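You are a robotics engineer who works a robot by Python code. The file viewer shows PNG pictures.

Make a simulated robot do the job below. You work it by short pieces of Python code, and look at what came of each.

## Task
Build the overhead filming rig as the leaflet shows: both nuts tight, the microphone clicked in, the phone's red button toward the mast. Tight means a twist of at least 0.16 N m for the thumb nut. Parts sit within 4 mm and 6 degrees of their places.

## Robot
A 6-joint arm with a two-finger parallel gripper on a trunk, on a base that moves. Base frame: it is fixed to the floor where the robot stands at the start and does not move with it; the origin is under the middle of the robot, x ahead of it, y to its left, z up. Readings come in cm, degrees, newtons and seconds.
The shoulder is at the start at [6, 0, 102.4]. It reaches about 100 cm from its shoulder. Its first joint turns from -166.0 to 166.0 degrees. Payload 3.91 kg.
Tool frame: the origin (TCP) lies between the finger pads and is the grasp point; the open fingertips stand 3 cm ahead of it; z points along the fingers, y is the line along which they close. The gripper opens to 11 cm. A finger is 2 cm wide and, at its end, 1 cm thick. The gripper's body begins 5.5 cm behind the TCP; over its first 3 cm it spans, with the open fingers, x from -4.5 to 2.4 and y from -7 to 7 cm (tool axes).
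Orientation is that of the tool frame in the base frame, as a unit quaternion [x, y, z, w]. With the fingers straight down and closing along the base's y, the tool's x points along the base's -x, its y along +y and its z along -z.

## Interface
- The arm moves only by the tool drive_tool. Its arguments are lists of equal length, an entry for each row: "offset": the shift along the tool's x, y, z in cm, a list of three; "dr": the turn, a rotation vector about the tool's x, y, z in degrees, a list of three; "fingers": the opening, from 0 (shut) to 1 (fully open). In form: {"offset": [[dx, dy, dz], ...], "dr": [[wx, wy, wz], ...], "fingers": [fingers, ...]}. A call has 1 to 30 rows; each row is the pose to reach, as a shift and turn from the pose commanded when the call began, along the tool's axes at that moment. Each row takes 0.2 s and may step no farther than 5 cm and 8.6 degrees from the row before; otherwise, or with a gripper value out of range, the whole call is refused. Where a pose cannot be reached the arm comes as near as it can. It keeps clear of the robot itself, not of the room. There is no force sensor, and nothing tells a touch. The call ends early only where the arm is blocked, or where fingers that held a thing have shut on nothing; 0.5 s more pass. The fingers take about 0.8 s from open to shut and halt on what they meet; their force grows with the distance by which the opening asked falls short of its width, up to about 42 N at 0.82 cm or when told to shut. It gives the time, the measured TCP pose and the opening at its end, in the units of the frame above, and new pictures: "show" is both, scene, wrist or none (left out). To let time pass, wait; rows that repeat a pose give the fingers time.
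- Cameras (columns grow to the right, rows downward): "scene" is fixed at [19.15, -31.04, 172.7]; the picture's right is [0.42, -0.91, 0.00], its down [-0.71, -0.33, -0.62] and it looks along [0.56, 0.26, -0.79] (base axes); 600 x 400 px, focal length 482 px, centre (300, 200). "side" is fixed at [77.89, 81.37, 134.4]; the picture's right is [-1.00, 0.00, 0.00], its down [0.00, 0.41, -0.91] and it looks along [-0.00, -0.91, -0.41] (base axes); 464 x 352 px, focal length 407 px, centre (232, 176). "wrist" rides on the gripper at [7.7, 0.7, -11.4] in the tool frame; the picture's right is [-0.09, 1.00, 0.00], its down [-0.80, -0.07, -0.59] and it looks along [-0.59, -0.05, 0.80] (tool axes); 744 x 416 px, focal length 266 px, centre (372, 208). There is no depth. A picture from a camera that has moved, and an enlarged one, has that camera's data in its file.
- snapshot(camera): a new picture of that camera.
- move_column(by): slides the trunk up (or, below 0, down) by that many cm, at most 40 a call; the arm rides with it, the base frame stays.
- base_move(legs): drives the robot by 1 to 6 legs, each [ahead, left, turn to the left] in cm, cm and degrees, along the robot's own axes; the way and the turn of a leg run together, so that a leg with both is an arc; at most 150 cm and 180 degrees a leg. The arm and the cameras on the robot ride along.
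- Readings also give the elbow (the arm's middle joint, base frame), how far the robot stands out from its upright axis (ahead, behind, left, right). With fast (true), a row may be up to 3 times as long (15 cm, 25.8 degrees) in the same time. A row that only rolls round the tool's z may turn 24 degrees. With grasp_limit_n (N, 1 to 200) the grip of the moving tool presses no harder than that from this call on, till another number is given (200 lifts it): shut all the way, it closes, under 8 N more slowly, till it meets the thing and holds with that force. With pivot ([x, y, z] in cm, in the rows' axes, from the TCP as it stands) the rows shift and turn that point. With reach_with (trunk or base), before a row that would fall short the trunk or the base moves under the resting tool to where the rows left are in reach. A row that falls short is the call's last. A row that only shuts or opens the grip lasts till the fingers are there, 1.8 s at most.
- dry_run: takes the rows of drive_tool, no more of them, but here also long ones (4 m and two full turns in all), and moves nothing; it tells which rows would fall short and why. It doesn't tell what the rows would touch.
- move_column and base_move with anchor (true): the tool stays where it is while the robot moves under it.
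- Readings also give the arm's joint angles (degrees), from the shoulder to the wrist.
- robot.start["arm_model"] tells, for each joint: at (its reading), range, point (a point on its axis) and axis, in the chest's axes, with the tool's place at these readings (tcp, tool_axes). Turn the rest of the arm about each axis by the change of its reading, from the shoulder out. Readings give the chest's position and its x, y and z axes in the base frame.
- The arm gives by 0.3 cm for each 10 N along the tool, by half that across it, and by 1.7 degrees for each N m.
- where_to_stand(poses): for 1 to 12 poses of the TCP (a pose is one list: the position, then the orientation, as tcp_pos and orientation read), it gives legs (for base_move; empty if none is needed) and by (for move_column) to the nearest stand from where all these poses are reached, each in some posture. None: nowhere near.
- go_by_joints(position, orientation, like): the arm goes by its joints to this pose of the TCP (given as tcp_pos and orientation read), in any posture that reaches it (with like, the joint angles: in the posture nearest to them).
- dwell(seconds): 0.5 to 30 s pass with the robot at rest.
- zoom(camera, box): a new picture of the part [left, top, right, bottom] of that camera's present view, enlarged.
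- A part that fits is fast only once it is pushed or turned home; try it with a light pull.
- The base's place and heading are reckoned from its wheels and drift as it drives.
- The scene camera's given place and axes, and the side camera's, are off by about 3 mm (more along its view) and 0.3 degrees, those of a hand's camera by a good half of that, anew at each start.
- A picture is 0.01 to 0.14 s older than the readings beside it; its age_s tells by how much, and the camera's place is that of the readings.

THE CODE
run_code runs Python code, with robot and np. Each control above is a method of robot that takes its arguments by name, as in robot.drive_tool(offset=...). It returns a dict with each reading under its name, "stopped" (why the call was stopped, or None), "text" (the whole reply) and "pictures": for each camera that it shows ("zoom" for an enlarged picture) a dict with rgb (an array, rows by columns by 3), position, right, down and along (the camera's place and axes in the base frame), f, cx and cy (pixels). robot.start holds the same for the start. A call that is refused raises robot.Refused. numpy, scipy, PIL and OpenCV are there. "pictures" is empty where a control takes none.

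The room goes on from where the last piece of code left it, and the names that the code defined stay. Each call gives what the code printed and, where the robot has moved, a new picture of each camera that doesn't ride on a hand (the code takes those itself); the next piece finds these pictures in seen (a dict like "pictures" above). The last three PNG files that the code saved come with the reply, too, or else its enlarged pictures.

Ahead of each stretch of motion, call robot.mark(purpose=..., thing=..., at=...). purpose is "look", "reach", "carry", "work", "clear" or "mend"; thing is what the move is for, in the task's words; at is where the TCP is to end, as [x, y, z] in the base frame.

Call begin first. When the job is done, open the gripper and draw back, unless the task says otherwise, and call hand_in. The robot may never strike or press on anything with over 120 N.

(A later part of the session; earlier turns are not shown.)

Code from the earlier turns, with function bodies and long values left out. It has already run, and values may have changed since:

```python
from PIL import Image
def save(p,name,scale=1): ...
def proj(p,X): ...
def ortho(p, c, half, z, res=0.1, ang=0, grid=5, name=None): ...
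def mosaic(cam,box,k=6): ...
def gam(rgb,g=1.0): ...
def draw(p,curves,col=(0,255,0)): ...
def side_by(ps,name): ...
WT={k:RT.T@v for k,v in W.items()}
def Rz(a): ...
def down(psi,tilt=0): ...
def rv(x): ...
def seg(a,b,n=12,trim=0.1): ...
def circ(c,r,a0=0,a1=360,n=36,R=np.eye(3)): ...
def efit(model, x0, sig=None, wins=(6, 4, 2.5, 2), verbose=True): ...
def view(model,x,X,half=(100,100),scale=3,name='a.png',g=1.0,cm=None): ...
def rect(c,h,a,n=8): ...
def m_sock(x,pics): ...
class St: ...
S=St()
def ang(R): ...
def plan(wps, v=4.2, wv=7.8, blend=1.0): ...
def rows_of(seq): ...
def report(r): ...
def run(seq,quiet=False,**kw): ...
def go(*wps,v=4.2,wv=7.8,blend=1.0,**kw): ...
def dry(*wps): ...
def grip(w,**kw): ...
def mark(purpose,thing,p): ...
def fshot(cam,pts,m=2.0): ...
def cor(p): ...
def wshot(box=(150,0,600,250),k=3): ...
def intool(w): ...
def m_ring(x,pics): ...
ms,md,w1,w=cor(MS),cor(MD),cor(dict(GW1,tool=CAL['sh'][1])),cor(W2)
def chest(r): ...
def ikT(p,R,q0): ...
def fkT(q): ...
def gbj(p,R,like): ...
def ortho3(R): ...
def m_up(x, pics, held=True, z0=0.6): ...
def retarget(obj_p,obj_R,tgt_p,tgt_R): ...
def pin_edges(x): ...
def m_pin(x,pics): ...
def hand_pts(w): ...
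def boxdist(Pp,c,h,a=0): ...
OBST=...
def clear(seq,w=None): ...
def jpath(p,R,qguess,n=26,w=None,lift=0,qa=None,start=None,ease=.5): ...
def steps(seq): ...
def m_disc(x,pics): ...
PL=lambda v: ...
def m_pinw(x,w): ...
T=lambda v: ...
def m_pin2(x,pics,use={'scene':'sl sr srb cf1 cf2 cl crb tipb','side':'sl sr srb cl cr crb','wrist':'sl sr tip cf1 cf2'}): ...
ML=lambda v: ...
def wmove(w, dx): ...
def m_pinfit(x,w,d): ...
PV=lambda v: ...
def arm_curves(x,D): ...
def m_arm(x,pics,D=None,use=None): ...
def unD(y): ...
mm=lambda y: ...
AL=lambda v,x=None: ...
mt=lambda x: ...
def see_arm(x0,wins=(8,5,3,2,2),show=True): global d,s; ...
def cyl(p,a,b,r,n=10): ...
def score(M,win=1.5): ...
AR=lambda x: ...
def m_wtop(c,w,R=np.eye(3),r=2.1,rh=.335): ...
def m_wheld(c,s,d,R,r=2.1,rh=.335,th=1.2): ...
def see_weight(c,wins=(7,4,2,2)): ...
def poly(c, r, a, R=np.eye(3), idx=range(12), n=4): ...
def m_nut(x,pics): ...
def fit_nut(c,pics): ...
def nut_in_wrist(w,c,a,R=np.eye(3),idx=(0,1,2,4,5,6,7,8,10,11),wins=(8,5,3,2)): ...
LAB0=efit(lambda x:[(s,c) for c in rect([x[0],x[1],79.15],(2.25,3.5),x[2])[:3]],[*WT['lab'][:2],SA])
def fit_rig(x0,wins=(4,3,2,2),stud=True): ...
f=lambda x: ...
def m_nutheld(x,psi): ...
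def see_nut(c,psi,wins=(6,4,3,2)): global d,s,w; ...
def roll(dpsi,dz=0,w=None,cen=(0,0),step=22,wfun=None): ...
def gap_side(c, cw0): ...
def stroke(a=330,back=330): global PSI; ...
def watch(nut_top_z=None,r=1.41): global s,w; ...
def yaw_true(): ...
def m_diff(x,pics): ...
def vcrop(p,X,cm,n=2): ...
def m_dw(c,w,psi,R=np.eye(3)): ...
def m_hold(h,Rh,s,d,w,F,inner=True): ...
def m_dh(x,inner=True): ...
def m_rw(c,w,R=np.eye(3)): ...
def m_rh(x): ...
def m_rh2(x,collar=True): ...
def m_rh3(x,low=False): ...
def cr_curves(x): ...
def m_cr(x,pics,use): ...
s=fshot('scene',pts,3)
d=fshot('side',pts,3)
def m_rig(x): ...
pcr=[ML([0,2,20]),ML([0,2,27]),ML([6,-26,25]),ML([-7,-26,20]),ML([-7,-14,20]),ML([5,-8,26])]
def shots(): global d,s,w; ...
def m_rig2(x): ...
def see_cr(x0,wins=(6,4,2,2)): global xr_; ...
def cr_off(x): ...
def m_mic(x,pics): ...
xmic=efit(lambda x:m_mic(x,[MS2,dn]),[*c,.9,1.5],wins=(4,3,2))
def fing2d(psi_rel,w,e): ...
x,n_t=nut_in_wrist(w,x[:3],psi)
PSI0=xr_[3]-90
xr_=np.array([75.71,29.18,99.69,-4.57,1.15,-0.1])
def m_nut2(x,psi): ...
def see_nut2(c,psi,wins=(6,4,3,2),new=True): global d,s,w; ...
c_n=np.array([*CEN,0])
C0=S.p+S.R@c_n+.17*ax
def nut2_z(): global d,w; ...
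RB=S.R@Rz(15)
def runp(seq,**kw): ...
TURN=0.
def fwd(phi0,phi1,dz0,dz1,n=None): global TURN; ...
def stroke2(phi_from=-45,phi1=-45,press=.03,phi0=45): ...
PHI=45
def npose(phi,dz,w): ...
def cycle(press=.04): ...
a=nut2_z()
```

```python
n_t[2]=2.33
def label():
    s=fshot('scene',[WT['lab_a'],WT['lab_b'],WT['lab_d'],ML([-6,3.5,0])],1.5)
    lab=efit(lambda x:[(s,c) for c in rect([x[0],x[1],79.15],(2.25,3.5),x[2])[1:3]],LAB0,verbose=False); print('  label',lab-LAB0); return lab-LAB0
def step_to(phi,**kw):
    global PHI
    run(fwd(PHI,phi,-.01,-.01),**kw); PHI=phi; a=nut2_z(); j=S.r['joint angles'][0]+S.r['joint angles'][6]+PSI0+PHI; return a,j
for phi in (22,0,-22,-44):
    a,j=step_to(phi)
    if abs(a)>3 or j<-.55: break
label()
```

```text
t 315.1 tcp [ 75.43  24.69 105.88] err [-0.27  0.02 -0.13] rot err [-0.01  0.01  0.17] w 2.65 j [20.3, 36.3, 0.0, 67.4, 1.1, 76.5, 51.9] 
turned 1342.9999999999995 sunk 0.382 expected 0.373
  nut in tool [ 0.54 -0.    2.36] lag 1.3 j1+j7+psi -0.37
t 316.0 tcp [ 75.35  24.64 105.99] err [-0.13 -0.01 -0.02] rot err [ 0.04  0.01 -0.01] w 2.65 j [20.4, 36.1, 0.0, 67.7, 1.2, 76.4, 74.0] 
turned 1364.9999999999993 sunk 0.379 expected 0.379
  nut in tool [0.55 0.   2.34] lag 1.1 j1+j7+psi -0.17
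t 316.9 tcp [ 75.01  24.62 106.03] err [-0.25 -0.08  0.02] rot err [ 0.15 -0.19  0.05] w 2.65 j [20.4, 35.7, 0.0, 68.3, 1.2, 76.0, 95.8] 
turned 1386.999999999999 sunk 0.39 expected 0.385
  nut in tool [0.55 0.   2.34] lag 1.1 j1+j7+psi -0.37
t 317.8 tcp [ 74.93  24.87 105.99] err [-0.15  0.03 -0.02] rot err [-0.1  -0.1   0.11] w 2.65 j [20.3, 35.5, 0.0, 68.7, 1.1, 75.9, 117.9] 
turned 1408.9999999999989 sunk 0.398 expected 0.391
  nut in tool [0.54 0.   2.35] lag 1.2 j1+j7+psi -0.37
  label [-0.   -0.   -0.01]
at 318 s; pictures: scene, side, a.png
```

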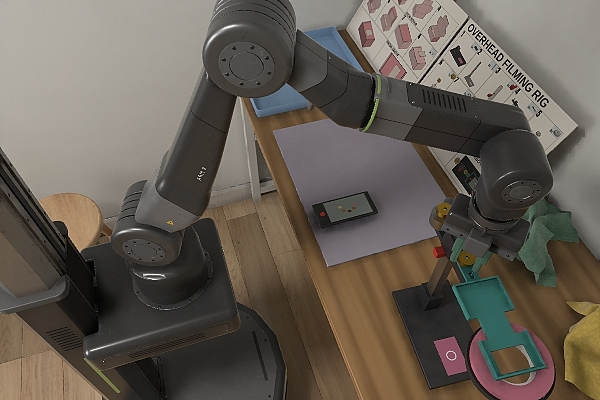

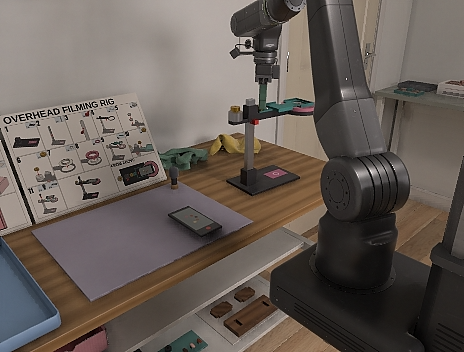

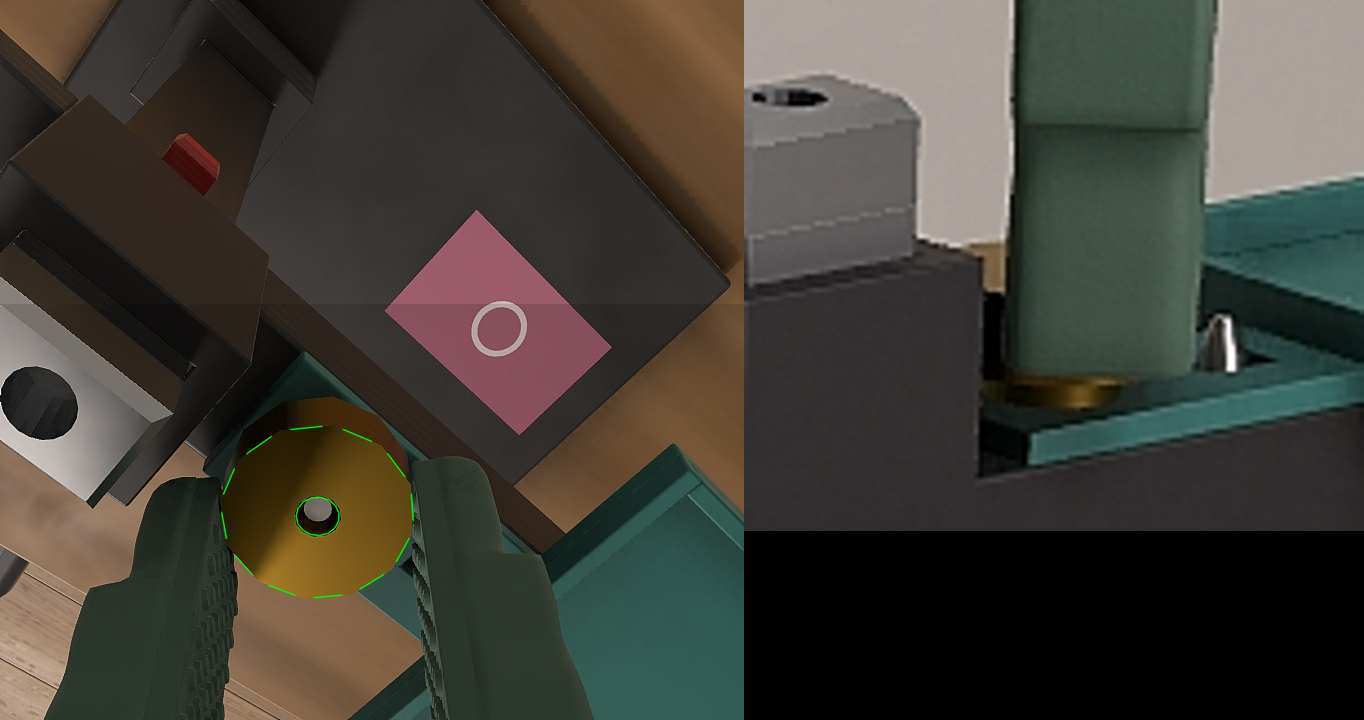

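```python
sq=[(S.p,S.R,3.25)]+[npose(-44+89.5*t,0,3.25) for t in np.linspace(0,1,12)[1:]]+[npose(45.5,0,0)]
run(sq,grasp_limit_n=22); PHI=45.5; a0=nut2_z()
for phi in (30,22,14,6,-2,-10,-18,-26,-34):
    a,j=step_to(phi)
    if abs(a-a0)>3.5 or j<-.8: break
label()
```

```text
t 322.1 tcp [ 75.84  24.8  106.08] err [-0.07  0.01  0.05] rot err [-0.12  0.13  0.25] w 2.65 j [20.0, 36.5, 0.0, 66.9, 1.0, 76.9, 28.6] 
turned 1408.9999999999989 sunk 0.378 expected 0.391
  nut in tool [0.5  0.   2.49] lag 1.3 j1+j7+psi -0.47
t 322.9 tcp [ 75.66  24.76 106.05] err [-0.12  0.07  0.04] rot err [-0.23  0.12  0.56] w 2.65 j [20.1, 36.3, 0.0, 67.3, 0.9, 76.6, 43.7] 
turned 1424.4999999999989 sunk 0.391 expected 0.396
  nut in tool [0.5  0.   2.49] lag 1.2 j1+j7+psi -0.77
t 323.5 tcp [ 75.6   24.73 106.2 ] err [-0.1   0.06  0.19] rot err [-0.07  0.26  0.49] w 2.65 j [20.1, 36.3, 0.0, 67.3, 0.9, 76.7, 51.7] 
turned 1432.4999999999989 sunk 0.402 expected 0.398
  nut in tool [0.52 0.   2.46] lag 2.3 j1+j7+psi -0.77
t 324.1 tcp [ 75.49  24.67 106.13] err [-0.13  0.02  0.12] rot err [-0.11  0.43  0.54] w 2.68 j [20.2, 36.3, 0.0, 67.3, 1.0, 76.9, 59.5] 
turned 1440.4999999999989 sunk 0.396 expected 0.4
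  nut in tool [0.57 0.   2.42] lag 6.5 j1+j7+psi -0.87
  label [-0. -0. -0.]
at 324 s; pictures: scene, side, a.png
```

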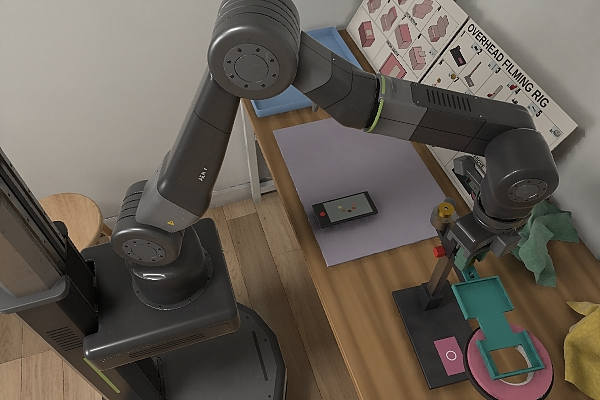

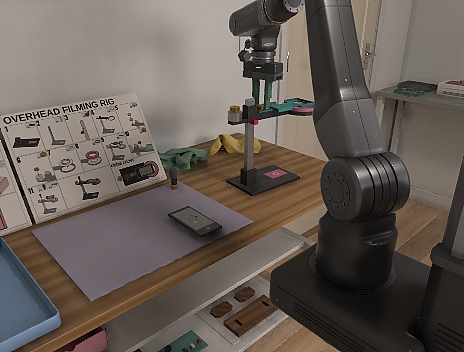

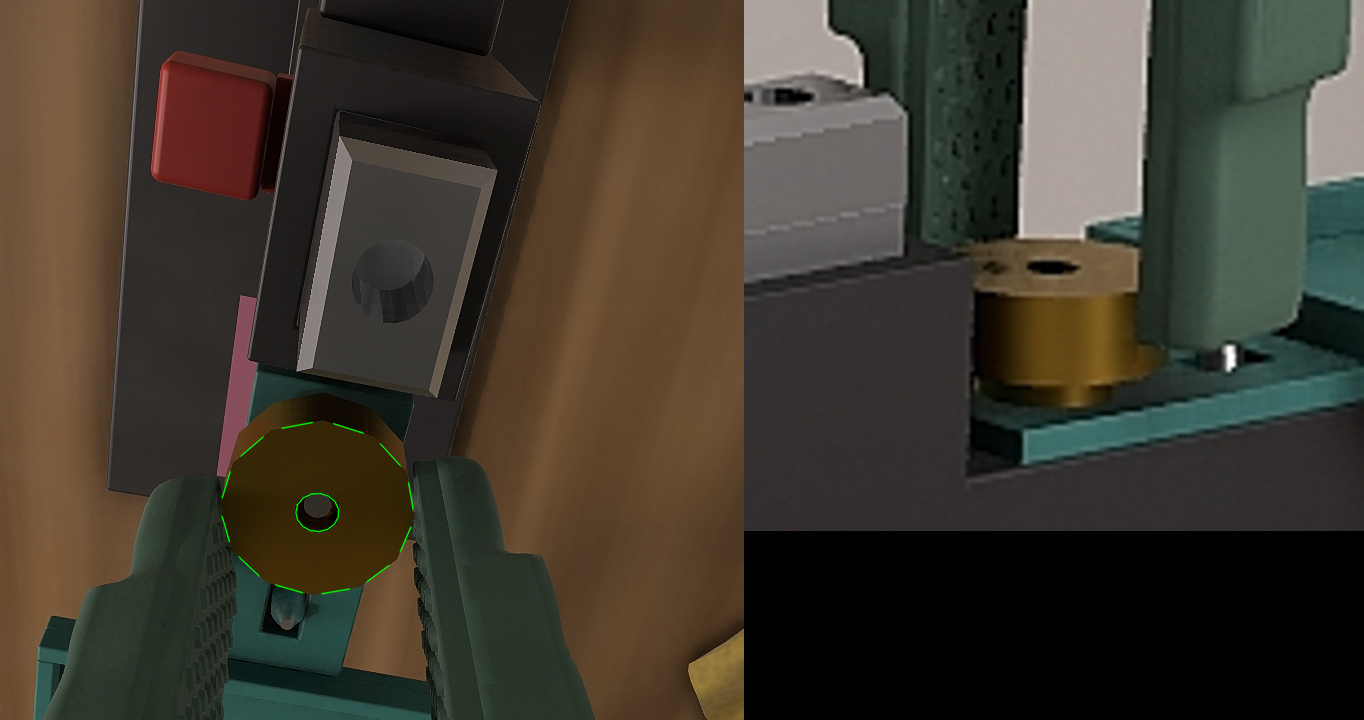

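```python
dn=cor(mosaic('side',[130,155,260,255]))
y=efit(lambda y:m_mic(np.r_[y,xmic[2:]],[dn]),xmic[:2]); print(y-xmic[:2]); assert abs(y-xmic[:2]).max()<.1 and score(m_mic(xmic,[dn]))>40
mark('clear','thumb nut',S.p+[0,0,6])
grip(3.4,grasp_limit_n=200)
Rm=down(-90); pm=xmic[:3]+[.1,0,5.4]
seq=plan([(S.p+[0,-.3,3.5],None,3.4,2.5),(S.p+[1,2,6.5],None,4.4,3),((86,44,108),Rm,4.4),(pm+[0,0,9],Rm,4.4),(pm+[0,0,3.8],Rm,None,2.8)])
clear(seq[1:]); print(len(seq))
mark('reach','microphone',pm)
run(seq)
w=wshot((290,40,476,220),4); w['ws']=2
def m_micw(c,w,R=np.eye(3)):
    z=R[:,2]; return cyl(w,c+3.2*z,c+4.5*z,1.492,8)+[(w,circ(c+2.9*z,1.485,30,150,20,R))]
x=efit(lambda x:m_micw(np.r_[x,xmic[2]],w),xmic[:2],wins=(8,5,3,2)); print(x-xmic[:2])
save(draw(w,[C for _,C in m_micw(np.r_[x,xmic[2]],w)]+[circ(np.r_[x,xmic[2]],1.2,0,180)]),'a.png',.8)
shots(); save(s,'b.png',.8); save(vcrop(d,AL([0,0,3],xr_),(9,4)),'c.png',1.6)
```

```text
fit [89.666, 48.035] sd [0.032, 0.022] med 0.13 used 54 / 54
[-0.01  0.  ]
t 324.9 tcp [ 75.38  24.85 105.99] err [-0.24  0.2  -0.02] rot err [-0.13 -0.03  0.12] w 3.41 j [20.2, 36.2, 0.0, 67.7, 1.0, 76.3, 60.0] 
clearance {'mast': (2.1, 3), 'table': (7.6, 13), 'mic': (0.7, 13), 'leaf': (3.0, 13), 'leaf2': (4.5, 12), 'tray': (39.9, 13), 'arm': (3.6, 0), 'sleeve': (1.8, 0), 'stud': (2.2, 5), 'ring': (9.4, 0), 'cradle': (3.2, 0)}
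15
t 328.9 tcp [89.66 47.96 89.01] err [-0.12 -0.07 -0.13] rot err [0.15 0.07 0.06] w 4.38 j [-4.4, 56.9, 0.0, 59.5, 0.1, 63.5, 94.3] 
cam-tool err [-0.08, -0.04, -0.03] rot [ 0.04 -0.08 -0.09]
fit [89.728, 48.016] sd [0.016, 0.01] med 0.28 used 36 / 36
[ 0.05 -0.01]
at 329 s; pictures: scene, side, a.png, b.png, c.png
```

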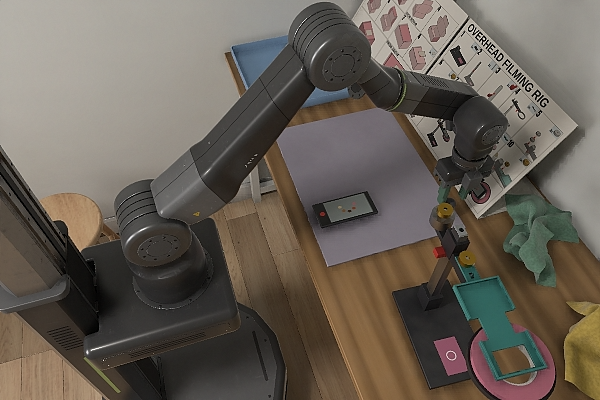

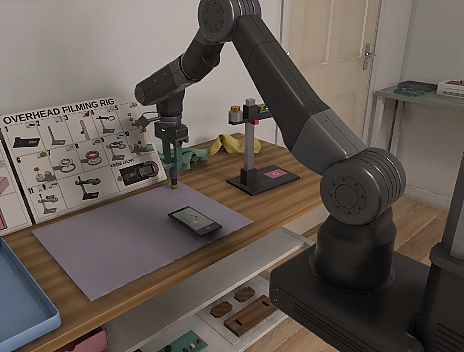

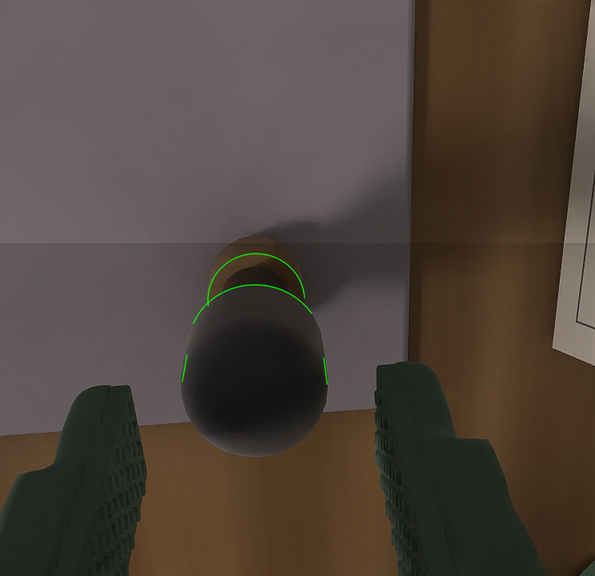

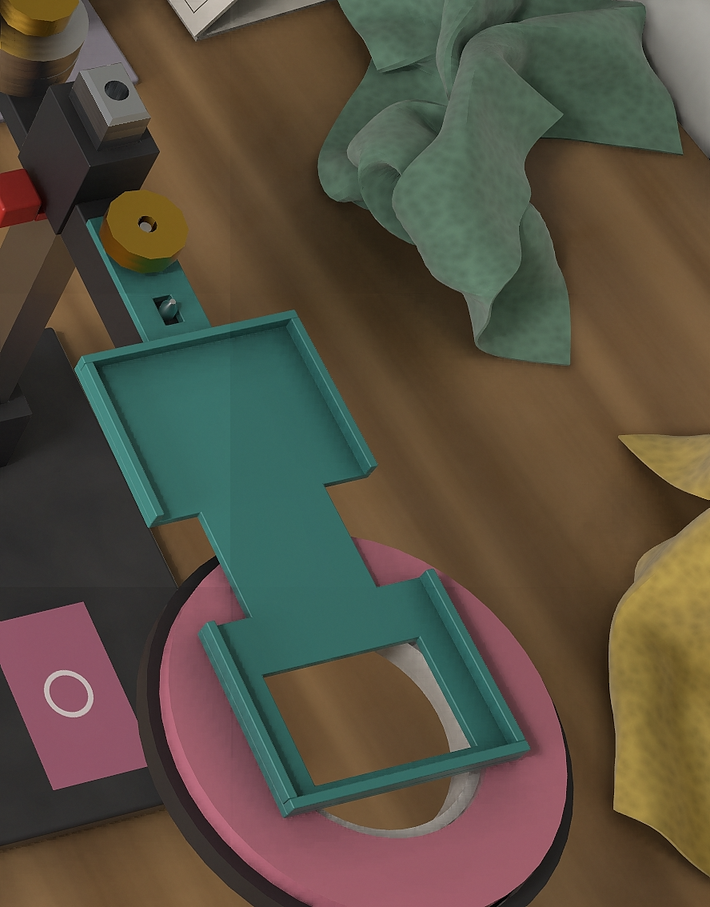

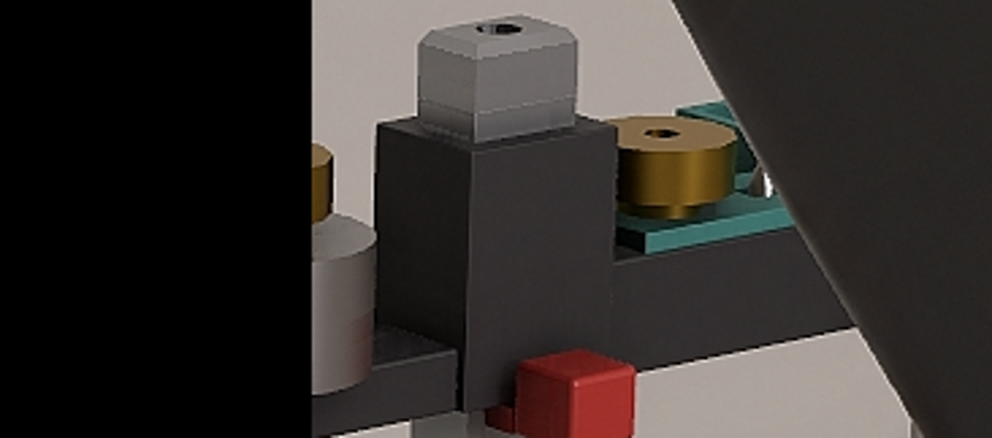

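```python
S_rig,D_rig=s,d
def m_top(x,s,d): return [(s,circ(x,.405,n=24)),(d,circ(x,.405,n=20))]+[(s,C) for C in rect(x,(.654,1.006),-4.57)[1:3]]+[(d,seg(x+Rz(-4.57)@[sx*.8,sx*1.2,-.35],x+Rz(-4.57)@[sx*.8,sx*1.2,-1.4],10)) for sx in (1,-1)]
MT=efit(lambda x:m_top(x,s,d),AL([0,0,6.49],xr_),wins=(4,3,2))
pm=np.r_[x,xmic[2]+5.4]
mark('reach','microphone',pm)
run([(pm+[0,0,z],Rm,4.4) for z in (2.8,1.6,.6,0)])
grip(0)
mark('carry','microphone',MT+[0,0,5.4])
run([(S.p+[0,0,z],S.R,0) for z in (.3,.9,1.8,3.0)])
dn=fshot('side',[xmic[:3]+[0,0,3]],6); q=vcrop(dn,xmic[:3]+[0,0,2],(3,4)); save(q,'a.png')
print(proj(q,[xmic[:3]+[0,0,3],xmic[:3]+[0,0,2]]))
```

```text
fit [75.743, 29.077, 106.172] sd [0.01, 0.011, 0.013] med 0.24 used 80 / 80
t 330.2 tcp [89.66 47.9  85.17] err [-0.07 -0.11 -0.17] rot err [0.15 0.07 0.06] w 4.38 j [-4.4, 59.9, 0.0, 60.4, 0.1, 59.5, 94.3] 
t 331.1 tcp [89.63 47.9  85.19] err [-0.1  -0.11 -0.15] rot err [0.15 0.07 0.06] w 2.76 j [-4.4, 59.8, 0.0, 60.5, 0.1, 59.6, 94.3] 
t 332.3 tcp [89.48 48.   88.38] err [-0.25 -0.02  0.04] rot err [0.15 0.07 0.06] w 2.76 j [-4.3, 57.2, 0.0, 60.1, 0.1, 62.6, 94.2] 
[[309.28 324.53]
 [315.37 420.42]]
at 332 s; pictures: scene, side, a.png
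```

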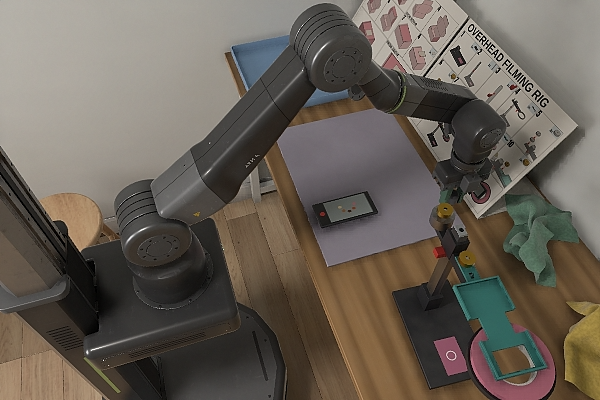

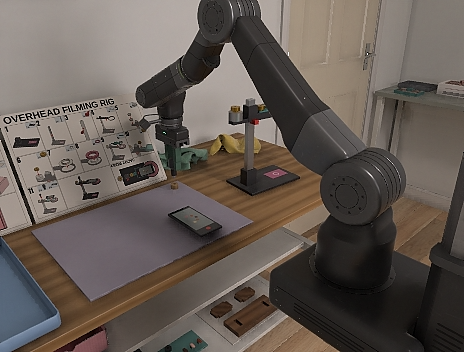

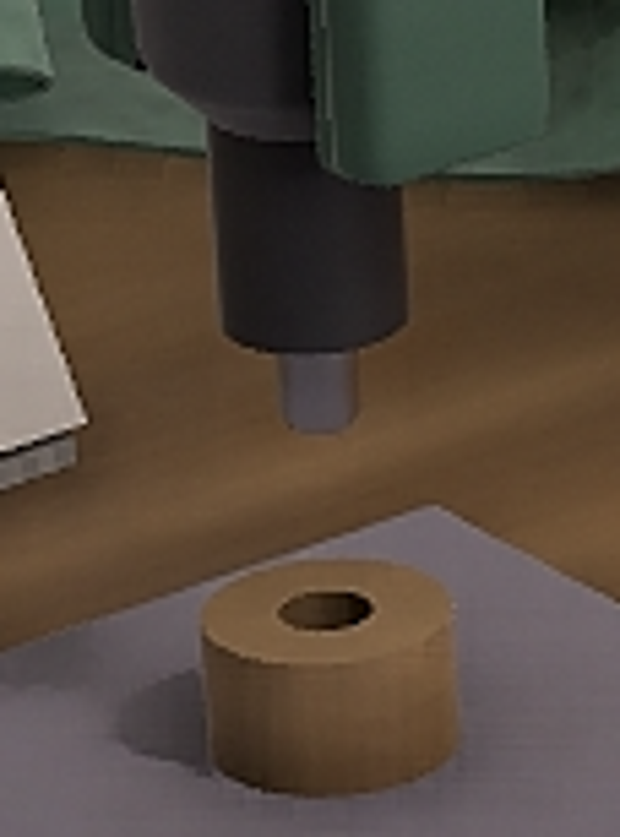

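```python
m_t=np.array([0,0,5.27]); Rmast=rv([.5,0,0]); Rq=rv([.35,0,0])@down(-90); pq=MT+[.12,.08,1.2+.5]-Rq@m_t
seq=plan([(S.p+[-1,0,5],None,None,3.5),((84,41,114),Rq,None),(pq+[1,1.5,2.2],Rq,None,3.5),(pq+[0,0,1.3],Rq,None,2),(pq,Rq,None,1.2)])
DP=np.array([[0,0,6.5]]); cl={k:min(boxdist(p+DP@R.T,np.array(OBST[k][0]),np.array(OBST[k][1]),OBST[k][2]) for p,R,_ in seq[:-3]) for k in ('mast','stud')}; print(cl); assert min(cl.values())>1
run(seq)
ptm=[MT+[0,0,-3],MT+[0,0,9]]
def shots_m():
    global s,d,w
    s=fshot('scene',ptm,3); d=fshot('side',ptm,3); w=wshot((290,40,476,220),4); w['ws']=2
shots_m(); c=S.p+S.R@m_t-[.12,.08,0]
def m_mich(c,R=Rmast):
    z=R[:,2]; return cyl(s,c+.05*z,c+1.2*z,.891,10)+[(s,circ(c,.891,150,290,14,R))]+cyl(d,c+.1*z,c+1.9*z,.891,10)+[(d,circ(c,.891,65,205,14,R))]
view(m_mich(c)+m_top(MT,s,d)+m_micw(S.p+S.R@m_t,w),None,c,cm=(2.5,3.2),name='a.png',g=.7)
```

```text
{'mast': np.float64(2.2512095020841016), 'stud': np.float64(3.815502263378204)}
t 336.4 tcp [ 75.71  29.23 113.04] err [-0.15  0.11 -0.1 ] rot err [-0.09  0.02  0.06] w 2.76 j [15.4, 31.2, 0.0, 63.9, 0.2, 85.0, 74.5] 
cam-tool err [-0.15, 0.16, -0.01] rot [-0.07  0.01  0.03]
at 336 s; pictures: scene, side, a.png
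```

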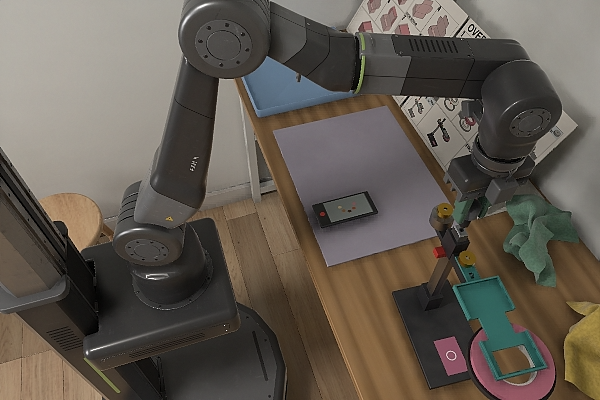

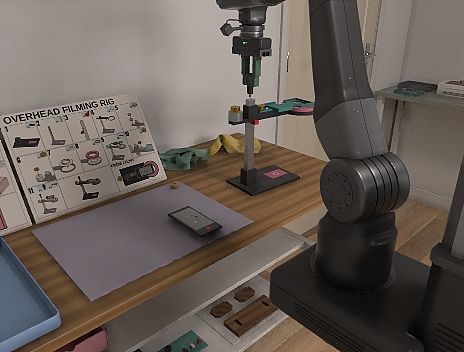

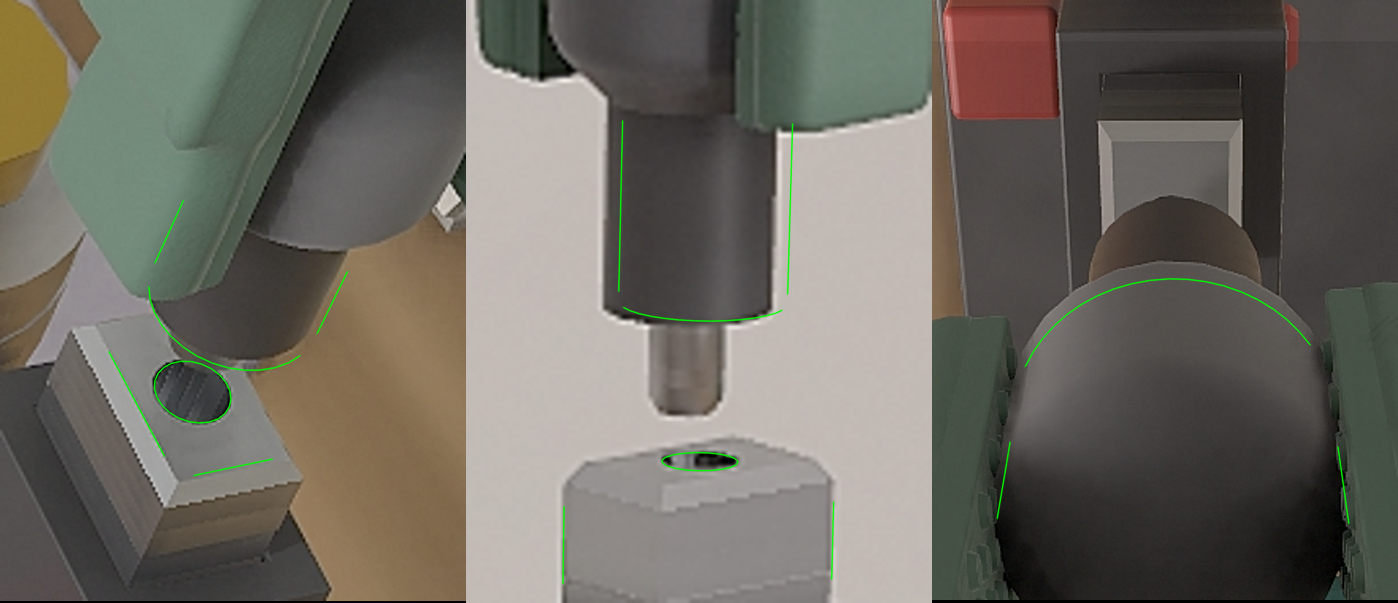

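```python
zm_=Rmast[:,2]
def m_mich(x):
    c=x[:3]; R=Rmast; z=R[:,2]; F=wmove(w,np.r_[x[3:6],0,0,0]); E=rect(MT-.3*z,(.8,1.2),-4.57)
    M=[cyl(s,c+.05*z,c+1.2*z,.891,10)[1],(s,circ(c,.891,180,290,14,R))]+cyl(d,c+.1*z,c+1.7*z,.891,10)+[(d,circ(c,.891,65,205,14,R))]
    M+=[(w,F(C)) for C in (circ(c,.891,20,160,16,R),E[0],seg(MT+Rz(-4.57)@[.8,1.15,-.3],MT+Rz(-4.57)@[.8,.6,-.3],6,0),seg(MT+Rz(-4.57)@[-.8,1.15,-.3],MT+Rz(-4.57)@[-.8,.6,-.3],6,0))]
    return M
def see_mic(c,dx=None,wins=(6,4,2,2)):
    dx=c-(S.p+S.R@m_t) if dx is None else dx
    x=efit(m_mich,np.r_[c,dx],[1,1,1,1,1,.1],wins=wins); off=Rmast.T@(x[:3]-MT); print('shoulder - mast top',off.round(3).tolist())
    view(m_mich(x),None,x[:3]-[0,0,.4],cm=(2.2,2.4),name='a.png',g=.7); return x,off
x,off=see_mic(c+[0,.2,0],np.array([-.1,0,0]))
m_t=S.R.T@(x[:3]-x[3:6]-S.p); print(m_t); assert abs(off[:2]).max()<.4
dl=Rmast@(np.array([0,0,1.2+.18])-off)*[.9,.9,1]
run([(S.p+dl*[1,1,.5],S.R,0),(S.p+dl,S.R,0)]); shots_m(); x,off=see_mic(x[:3]+dl)
```

```text
fit [75.804, 29.24, 107.816, -0.062, -0.086, -0.059] sd [0.009, 0.008, 0.015, 0.015, 0.082, 0.208] med 0.24 used 94 / 94
shoulder - mast top [0.061, 0.178, 1.642]
[0.17 0.   5.27]
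t 337.1 tcp [ 75.61  29.04 112.77] err [-0.2   0.07 -0.11] rot err [-0.09  0.02  0.06] w 2.76 j [15.6, 31.3, 0.0, 64.1, 0.2, 84.6, 74.3] 
cam-tool err [-0.21, 0.09, 0.04] rot [-0.19 -0.02 -0.  ]
fit [75.739, 29.065, 107.616, -0.072, -0.119, -0.043] sd [0.009, 0.008, 0.017, 0.012, 0.061, 0.156] med 0.24 used 94 / 94
shoulder - mast top [-0.004, 0.001, 1.443]
at 337 s; pictures: scene, side, a.png
```

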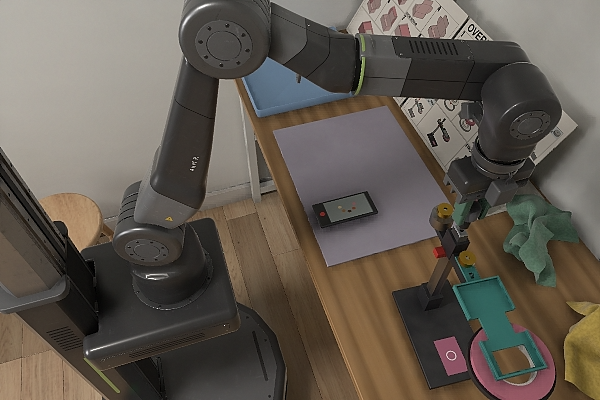

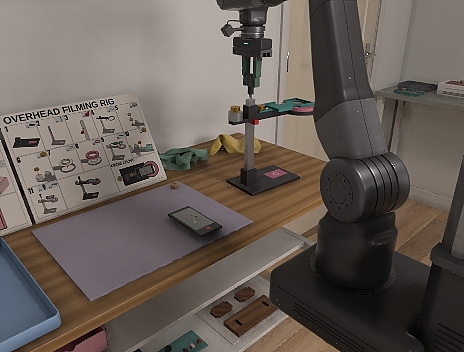

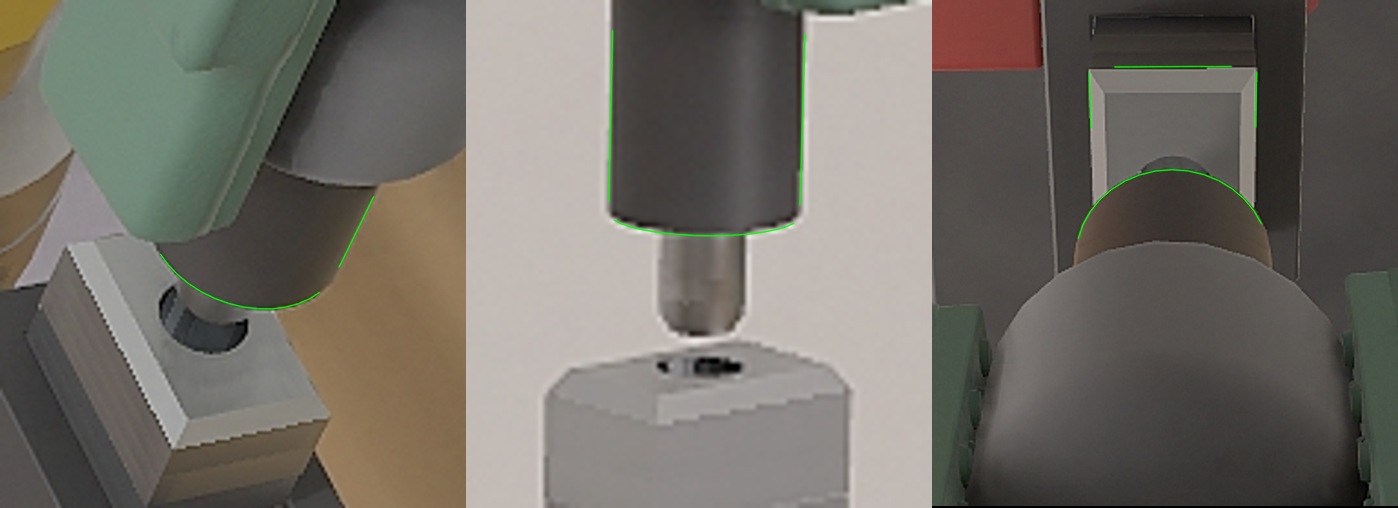

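```python
P_home=S.p-zm_*off[2]
mark('work','microphone',P_home)
run([(S.p-zm_*z,S.R,0) for z in (.25,.5,.85)]); shots_m(); x,off=see_mic(x[:3]-.85*zm_)
assert off[2]<.8
Image.open('a.png').save('b.png')
run([(P_home+zm_*z,S.R,0) for z in (.35,.1,-.15,-.35,-.5)]); shots_m()
view(m_top(MT,s,d),None,MT+[0,0,.8],cm=(2.5,2.4),name='a.png',g=.7)
```

```text
t 338.0 tcp [ 75.66  29.12 112.06] err [-0.14  0.15  0.03] rot err [-0.09  0.02  0.06] w 2.76 j [15.6, 31.5, 0.0, 65.1, 0.2, 83.4, 74.3] 
cam-tool err [-0.17, 0.04, 0.02] rot [-0.2   0.03  0.01]
fit [75.708, 29.071, 106.76, -0.09, -0.111, -0.03] sd [0.01, 0.008, 0.019, 0.012, 0.064, 0.168] med 0.25 used 92 / 94
shoulder - mast top [-0.035, -0.001, 0.588]
t 339.2 tcp [ 75.6   28.95 111.47] err [-0.21 -0.03  0.53] rot err [ 0.04 -0.27  0.06] w 2.76 j [15.7, 31.7, 0.0, 65.8, 0.4, 82.4, 74.2] 
cam-tool err [-0.15, 0.04, 0.53] rot [-0.   -0.17  0.02]
at 339 s; pictures: scene, side, b.png, a.png
```

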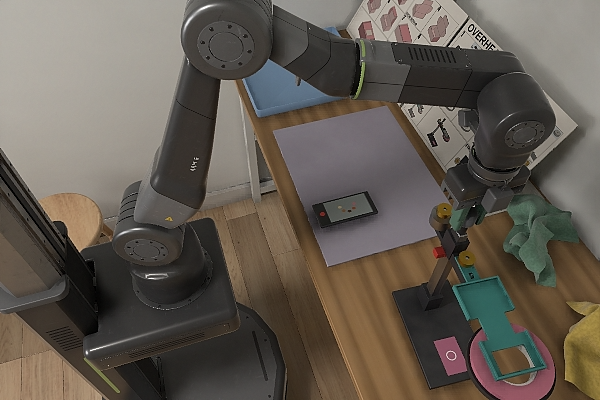

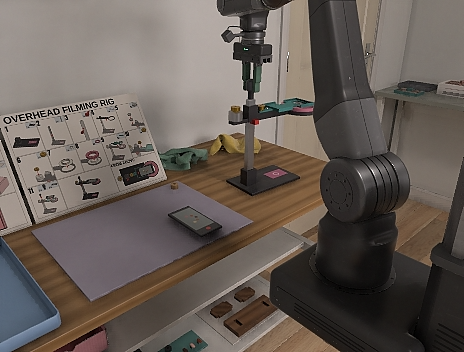

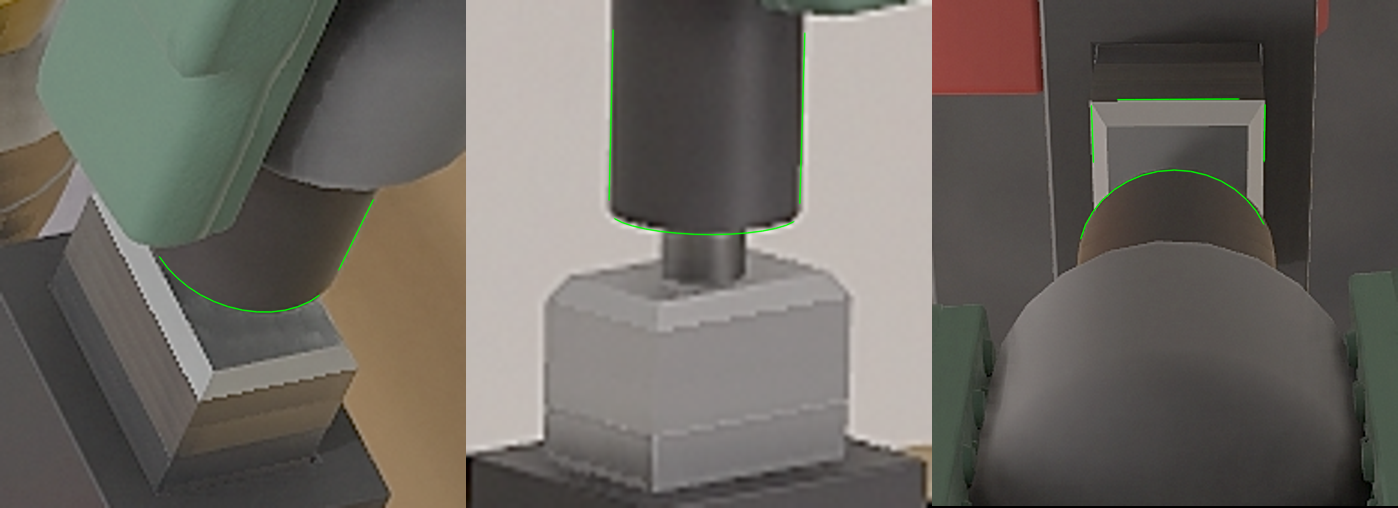

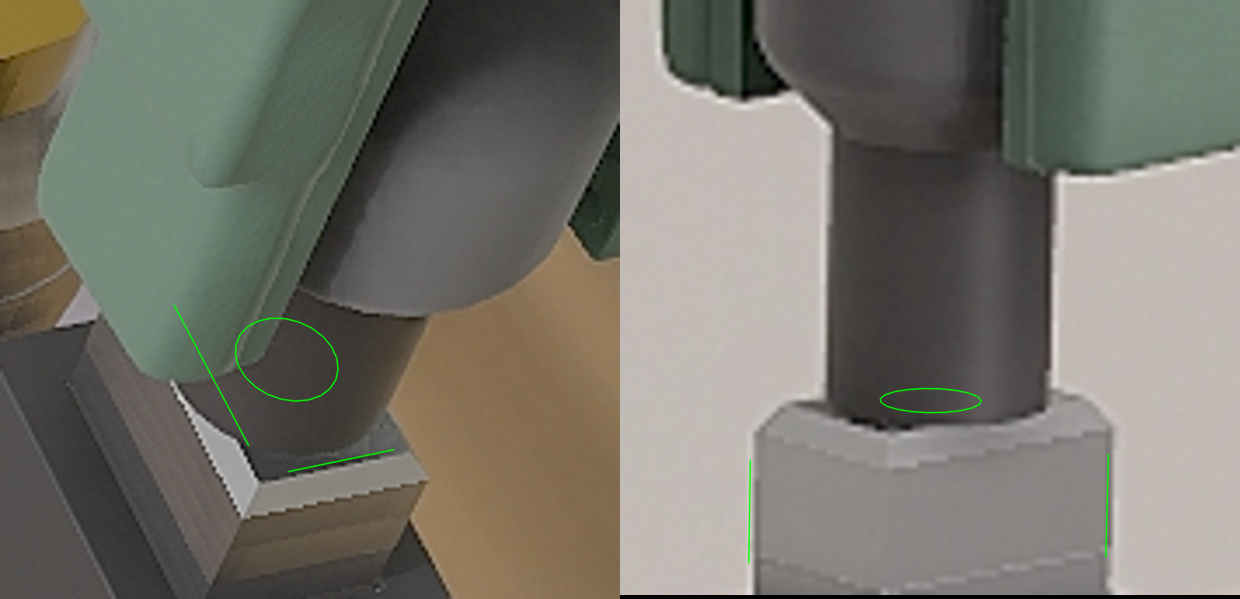

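```python
def mic_z():
    # mic shoulder and mast top heights, side camera
    e=np.cross(zm_,d['position']-MT); e/=np.linalg.norm(e); R=Rz(-4.57)
    f1=lambda x:cyl(d,MT+e*x[0]+zm_*.3,MT+e*x[0]+zm_*1.6,.891,10)+[(d,circ(MT+e*x[0]+zm_*x[1],.891,75,200,20,Rmast))]
    f2=lambda x:[(d,seg(MT+e*x[0]+zm_*x[1]+R@a,MT+e*x[0]+zm_*x[1]+R@b,8,.05)) for a,b in (([.8,1.2,-.4],[.8,1.2,-1.4]),([-.8,-1.2,-.4],[-.8,-1.2,-1.4]),([.654,1.0,0],[.654,.7,0]),([-.654,-1.006,0],[-.35,-1.006,0]),([.654,1.006,0],[.8,1.2,-.3]),([-.654,-1.006,0],[-.8,-1.2,-.3]))]
    a=efit(f1,[0,.05],wins=(5,3,2),verbose=False); b=efit(f2,[0,0],wins=(5,3,2),verbose=False); print('mic',a.round(3).tolist(),'mast',b.round(3).tolist()); return a[1],b[1]
z_press=mic_z(); dpress=d
run([(P_home+zm_*z,S.R,0) for z in (-.25,0,.12,.2)]); shots_m(); z_pull=mic_z()
side_by([vcrop(dpress,MT+[0,0,1],(2.2,2)),vcrop(d,MT+[0,0,1],(2.2,2))],'a.png')
```

```text
mic [0.048, -0.015] mast [0.038, 0.008]
t 340.1 tcp [ 75.66  28.94 111.47] err [-0.15 -0.04 -0.17] rot err [ 0.12 -0.06  0.06] w 2.76 j [15.7, 31.7, 0.0, 65.7, 0.4, 82.6, 74.2] 
cam-tool err [-0.16, -0.07, -0.19] rot [ 0.02 -0.11 -0.04]
mic [0.027, -0.004] mast [0.024, 0.019]
at 340 s; pictures: scene, side, a.png
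```

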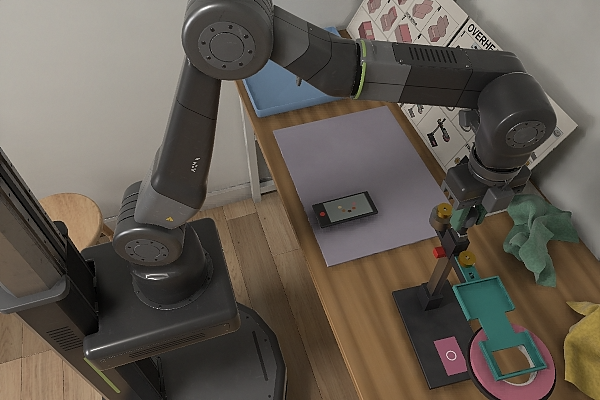

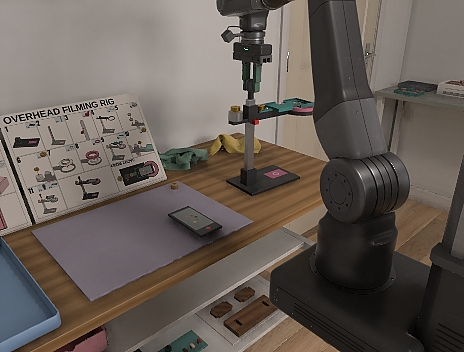

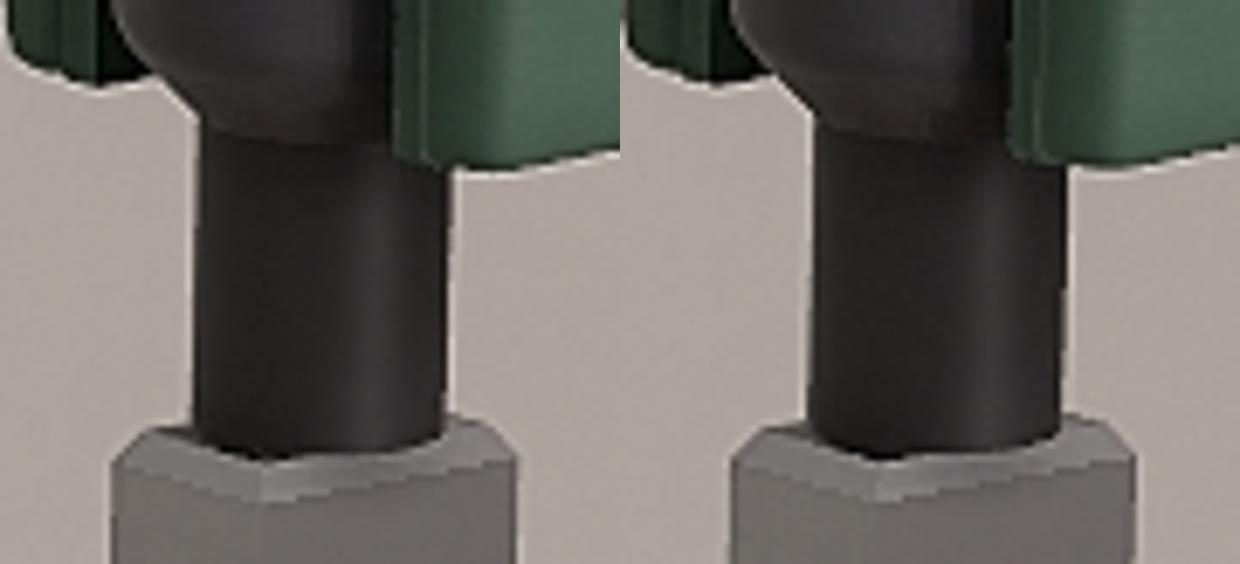

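```python
mark('clear','microphone',P_home+[0,0,5])
run([(P_home,S.R,0),(P_home,S.R,4.6)])
X=np.array([67.5,57.2,80]); pp_=[X+[9,5,0],X+[-9,5,0],X+[9,-5,0],X+[-9,-5,0]]
sp=fshot('scene',pp_,1); dp=fshot('side',pp_,2)
Image.fromarray(np.hstack([ortho(dict(p,rgb=gam(p['rgb'],.7)),X[:2],(8.5,5),80.26,res=.025,grid=0) for p in (sp,dp,w1)])).save('a.png')
save(vcrop(dp,X+[-5,0,-.5],(5,2.6)),'b.png')
```

```text
t 340.8 tcp [ 75.69  28.91 111.55] err [-0.11 -0.07  0.11] rot err [ 0.12 -0.06 -0.05] w 4.58 j [15.7, 31.8, 0.0, 65.5, 0.4, 82.8, 74.2]
at 341 s; pictures: scene, side, a.png, b.png
```

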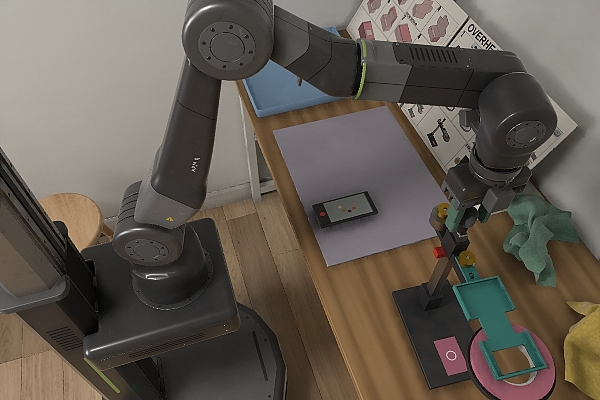

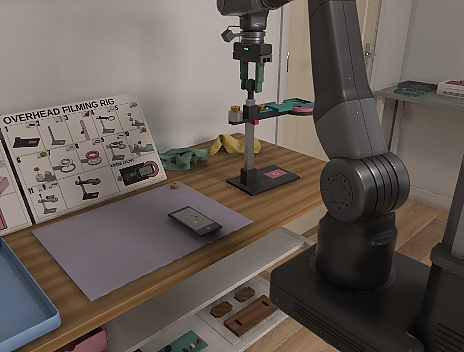

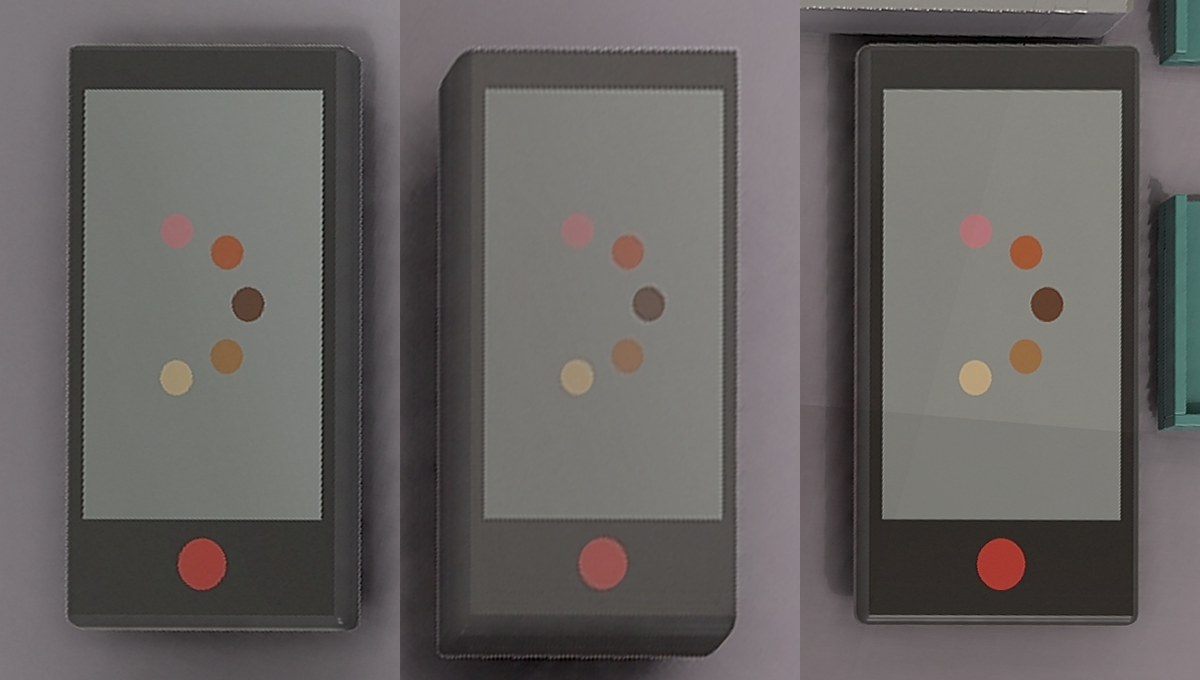

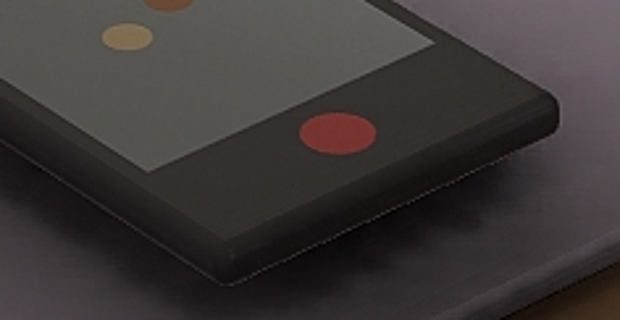

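```python
def ph_curves(x):
    c=np.array(x[:3]); R=AR(x); L=lambda a,b,n=14:seg(c+R@np.array(a,float),c+R@np.array(b,float),n,.05)
    return dict(l=L([-4.69,2.98,0],[6.07,2.98,0]),r=L([-4.69,-2.98,0],[6.07,-2.98,0]),n=L([-4.69,-2.98,0],[-4.69,2.98,0]),f=L([6.07,-2.98,0],[6.07,2.98,0]),btn=circ(c+R@[-5.8,0,0],.62,n=20,R=R),
      ln=L([-4.69,2.98,0],[-1.5,2.98,0]),rn=L([-4.69,-2.98,0],[-1.5,-2.98,0]),lf=L([2.5,2.98,0],[6.07,2.98,0]),rf=L([2.5,-2.98,0],[6.07,-2.98,0]),y=circ(c+R@[-1.15,.66,0],.41,n=16,R=R),p=circ(c+R@[2.54,.66,0],.41,n=16,R=R),
      rb=L([-6.9,-3.44,-.84],[-1.5,-3.44,-.84]),rbf=L([1.5,-3.44,-.84],[6.9,-3.44,-.84]),nb=L([-7.14,-3.2,-.84],[-7.14,3.2,-.84]))
def m_ph(x,pics,use):
    E=ph_curves(x); return [(p,E[k]) for p in pics for k in (use if isinstance(use,str) else use[p['cam']]).split()]
xph=np.r_[efit(lambda x:m_ph(np.r_[x,0,0],[sp,dp],'l r n f btn y p'),[67.7,57.15,80.26,-.15]),0,0]
OBST['mic']=(MT+[0,0,2.9],[1.5,1.5,2.9],0); OBST['stand']=([89.68,48.03,79.3],[1.2,1.2,.7],0)
Rp=down(xph[3]); pp=xph[:3]+[.12,-.03,2.05]
seq=plan([(S.p+[0,0,4.5],None,4.6,2.5),(S.p+[-4,8,5],down(-75),6),(pp+[0,-2,10],Rp,8.4),(pp+[0,0,2.5],Rp,8.4,3),(pp,Rp,8.4,1.5)])
clear(seq); print(len(seq))
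mark('reach','phone',pp)
run(seq)
w=wshot((240,0,510,240),3); w['ws']=1.5
x=efit(lambda x:m_ph(np.r_[x,0,0],[w],'ln rn n btn y p'),xph[:4],[1,1,.2,1],wins=(6,4,2,2)); print('phone in tool',S.R.T@(x[:3]-S.p),x[3]-xph[3])
save(draw(w,[c for _,c in m_ph(np.r_[x,0,0],[w],'ln rn n btn y p')]),'a.png',.6)
pcr2=pcr+[MT+[0,0,7],ML([0,8,20])]
s=fshot('scene',pcr2,1.5); d=fshot('side',pcr2,1.5)
xcp=efit(lambda x:m_cr(x,[s],{'scene':'an wr wl wn bl al nl'}),np.r_[AL([0,-4.04,2.2],xr_),xr_[3]-90.3,xr_[4:6]],[.05,.05,.003,1,.01,.01],wins=(6,4,3,2))
side_by([draw(s,[c for _,c in m_cr(xcp,[s],{'scene':'an wr wl wn bl al nl'})]),d],'b.png')
```

```text
fit [67.692, 57.119, 80.27, -0.184] sd [0.007, 0.006, 0.006, 0.099] med 0.23 used 216 / 216
clearance {'mast': (3.2, 0), 'table': (0.8, 19), 'mic': (0.6, 2), 'leaf': (23.8, 19), 'leaf2': (24.9, 0), 'tray': (32.2, 19), 'arm': (7.3, 0), 'sleeve': (4.7, 0), 'stud': (5.1, 0), 'ring': (15.3, 0), 'cradle': (9.0, 0), 'stand': (19.0, 19)}
20
t 345.8 tcp [67.63 57.1  82.25] err [-0.19  0.02 -0.07] rot err [ 0.1   0.05 -0.11] w 8.17 j [-18.9, 45.5, 0.0, 102.8, 0.3, 31.7, 18.9] 
cam-tool err [0.02, 0.01, -0.21] rot [ 0.28  0.16 -0.22]
fit [67.906, 57.182, 80.295, -0.021] sd [0.007, 0.006, 0.018, 0.102] med 0.16 used 94 / 94
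phone in tool [-0.09  0.09  2.03] 0.16288168458574942
fit [75.424, 25.079, 101.809, -94.79, 1.151, -0.101] sd [0.016, 0.013, 0.006, 0.063, 0.02, 0.02] med 0.25 used 67 / 74
at 346 s; pictures: scene, side, a.png, b.png
```

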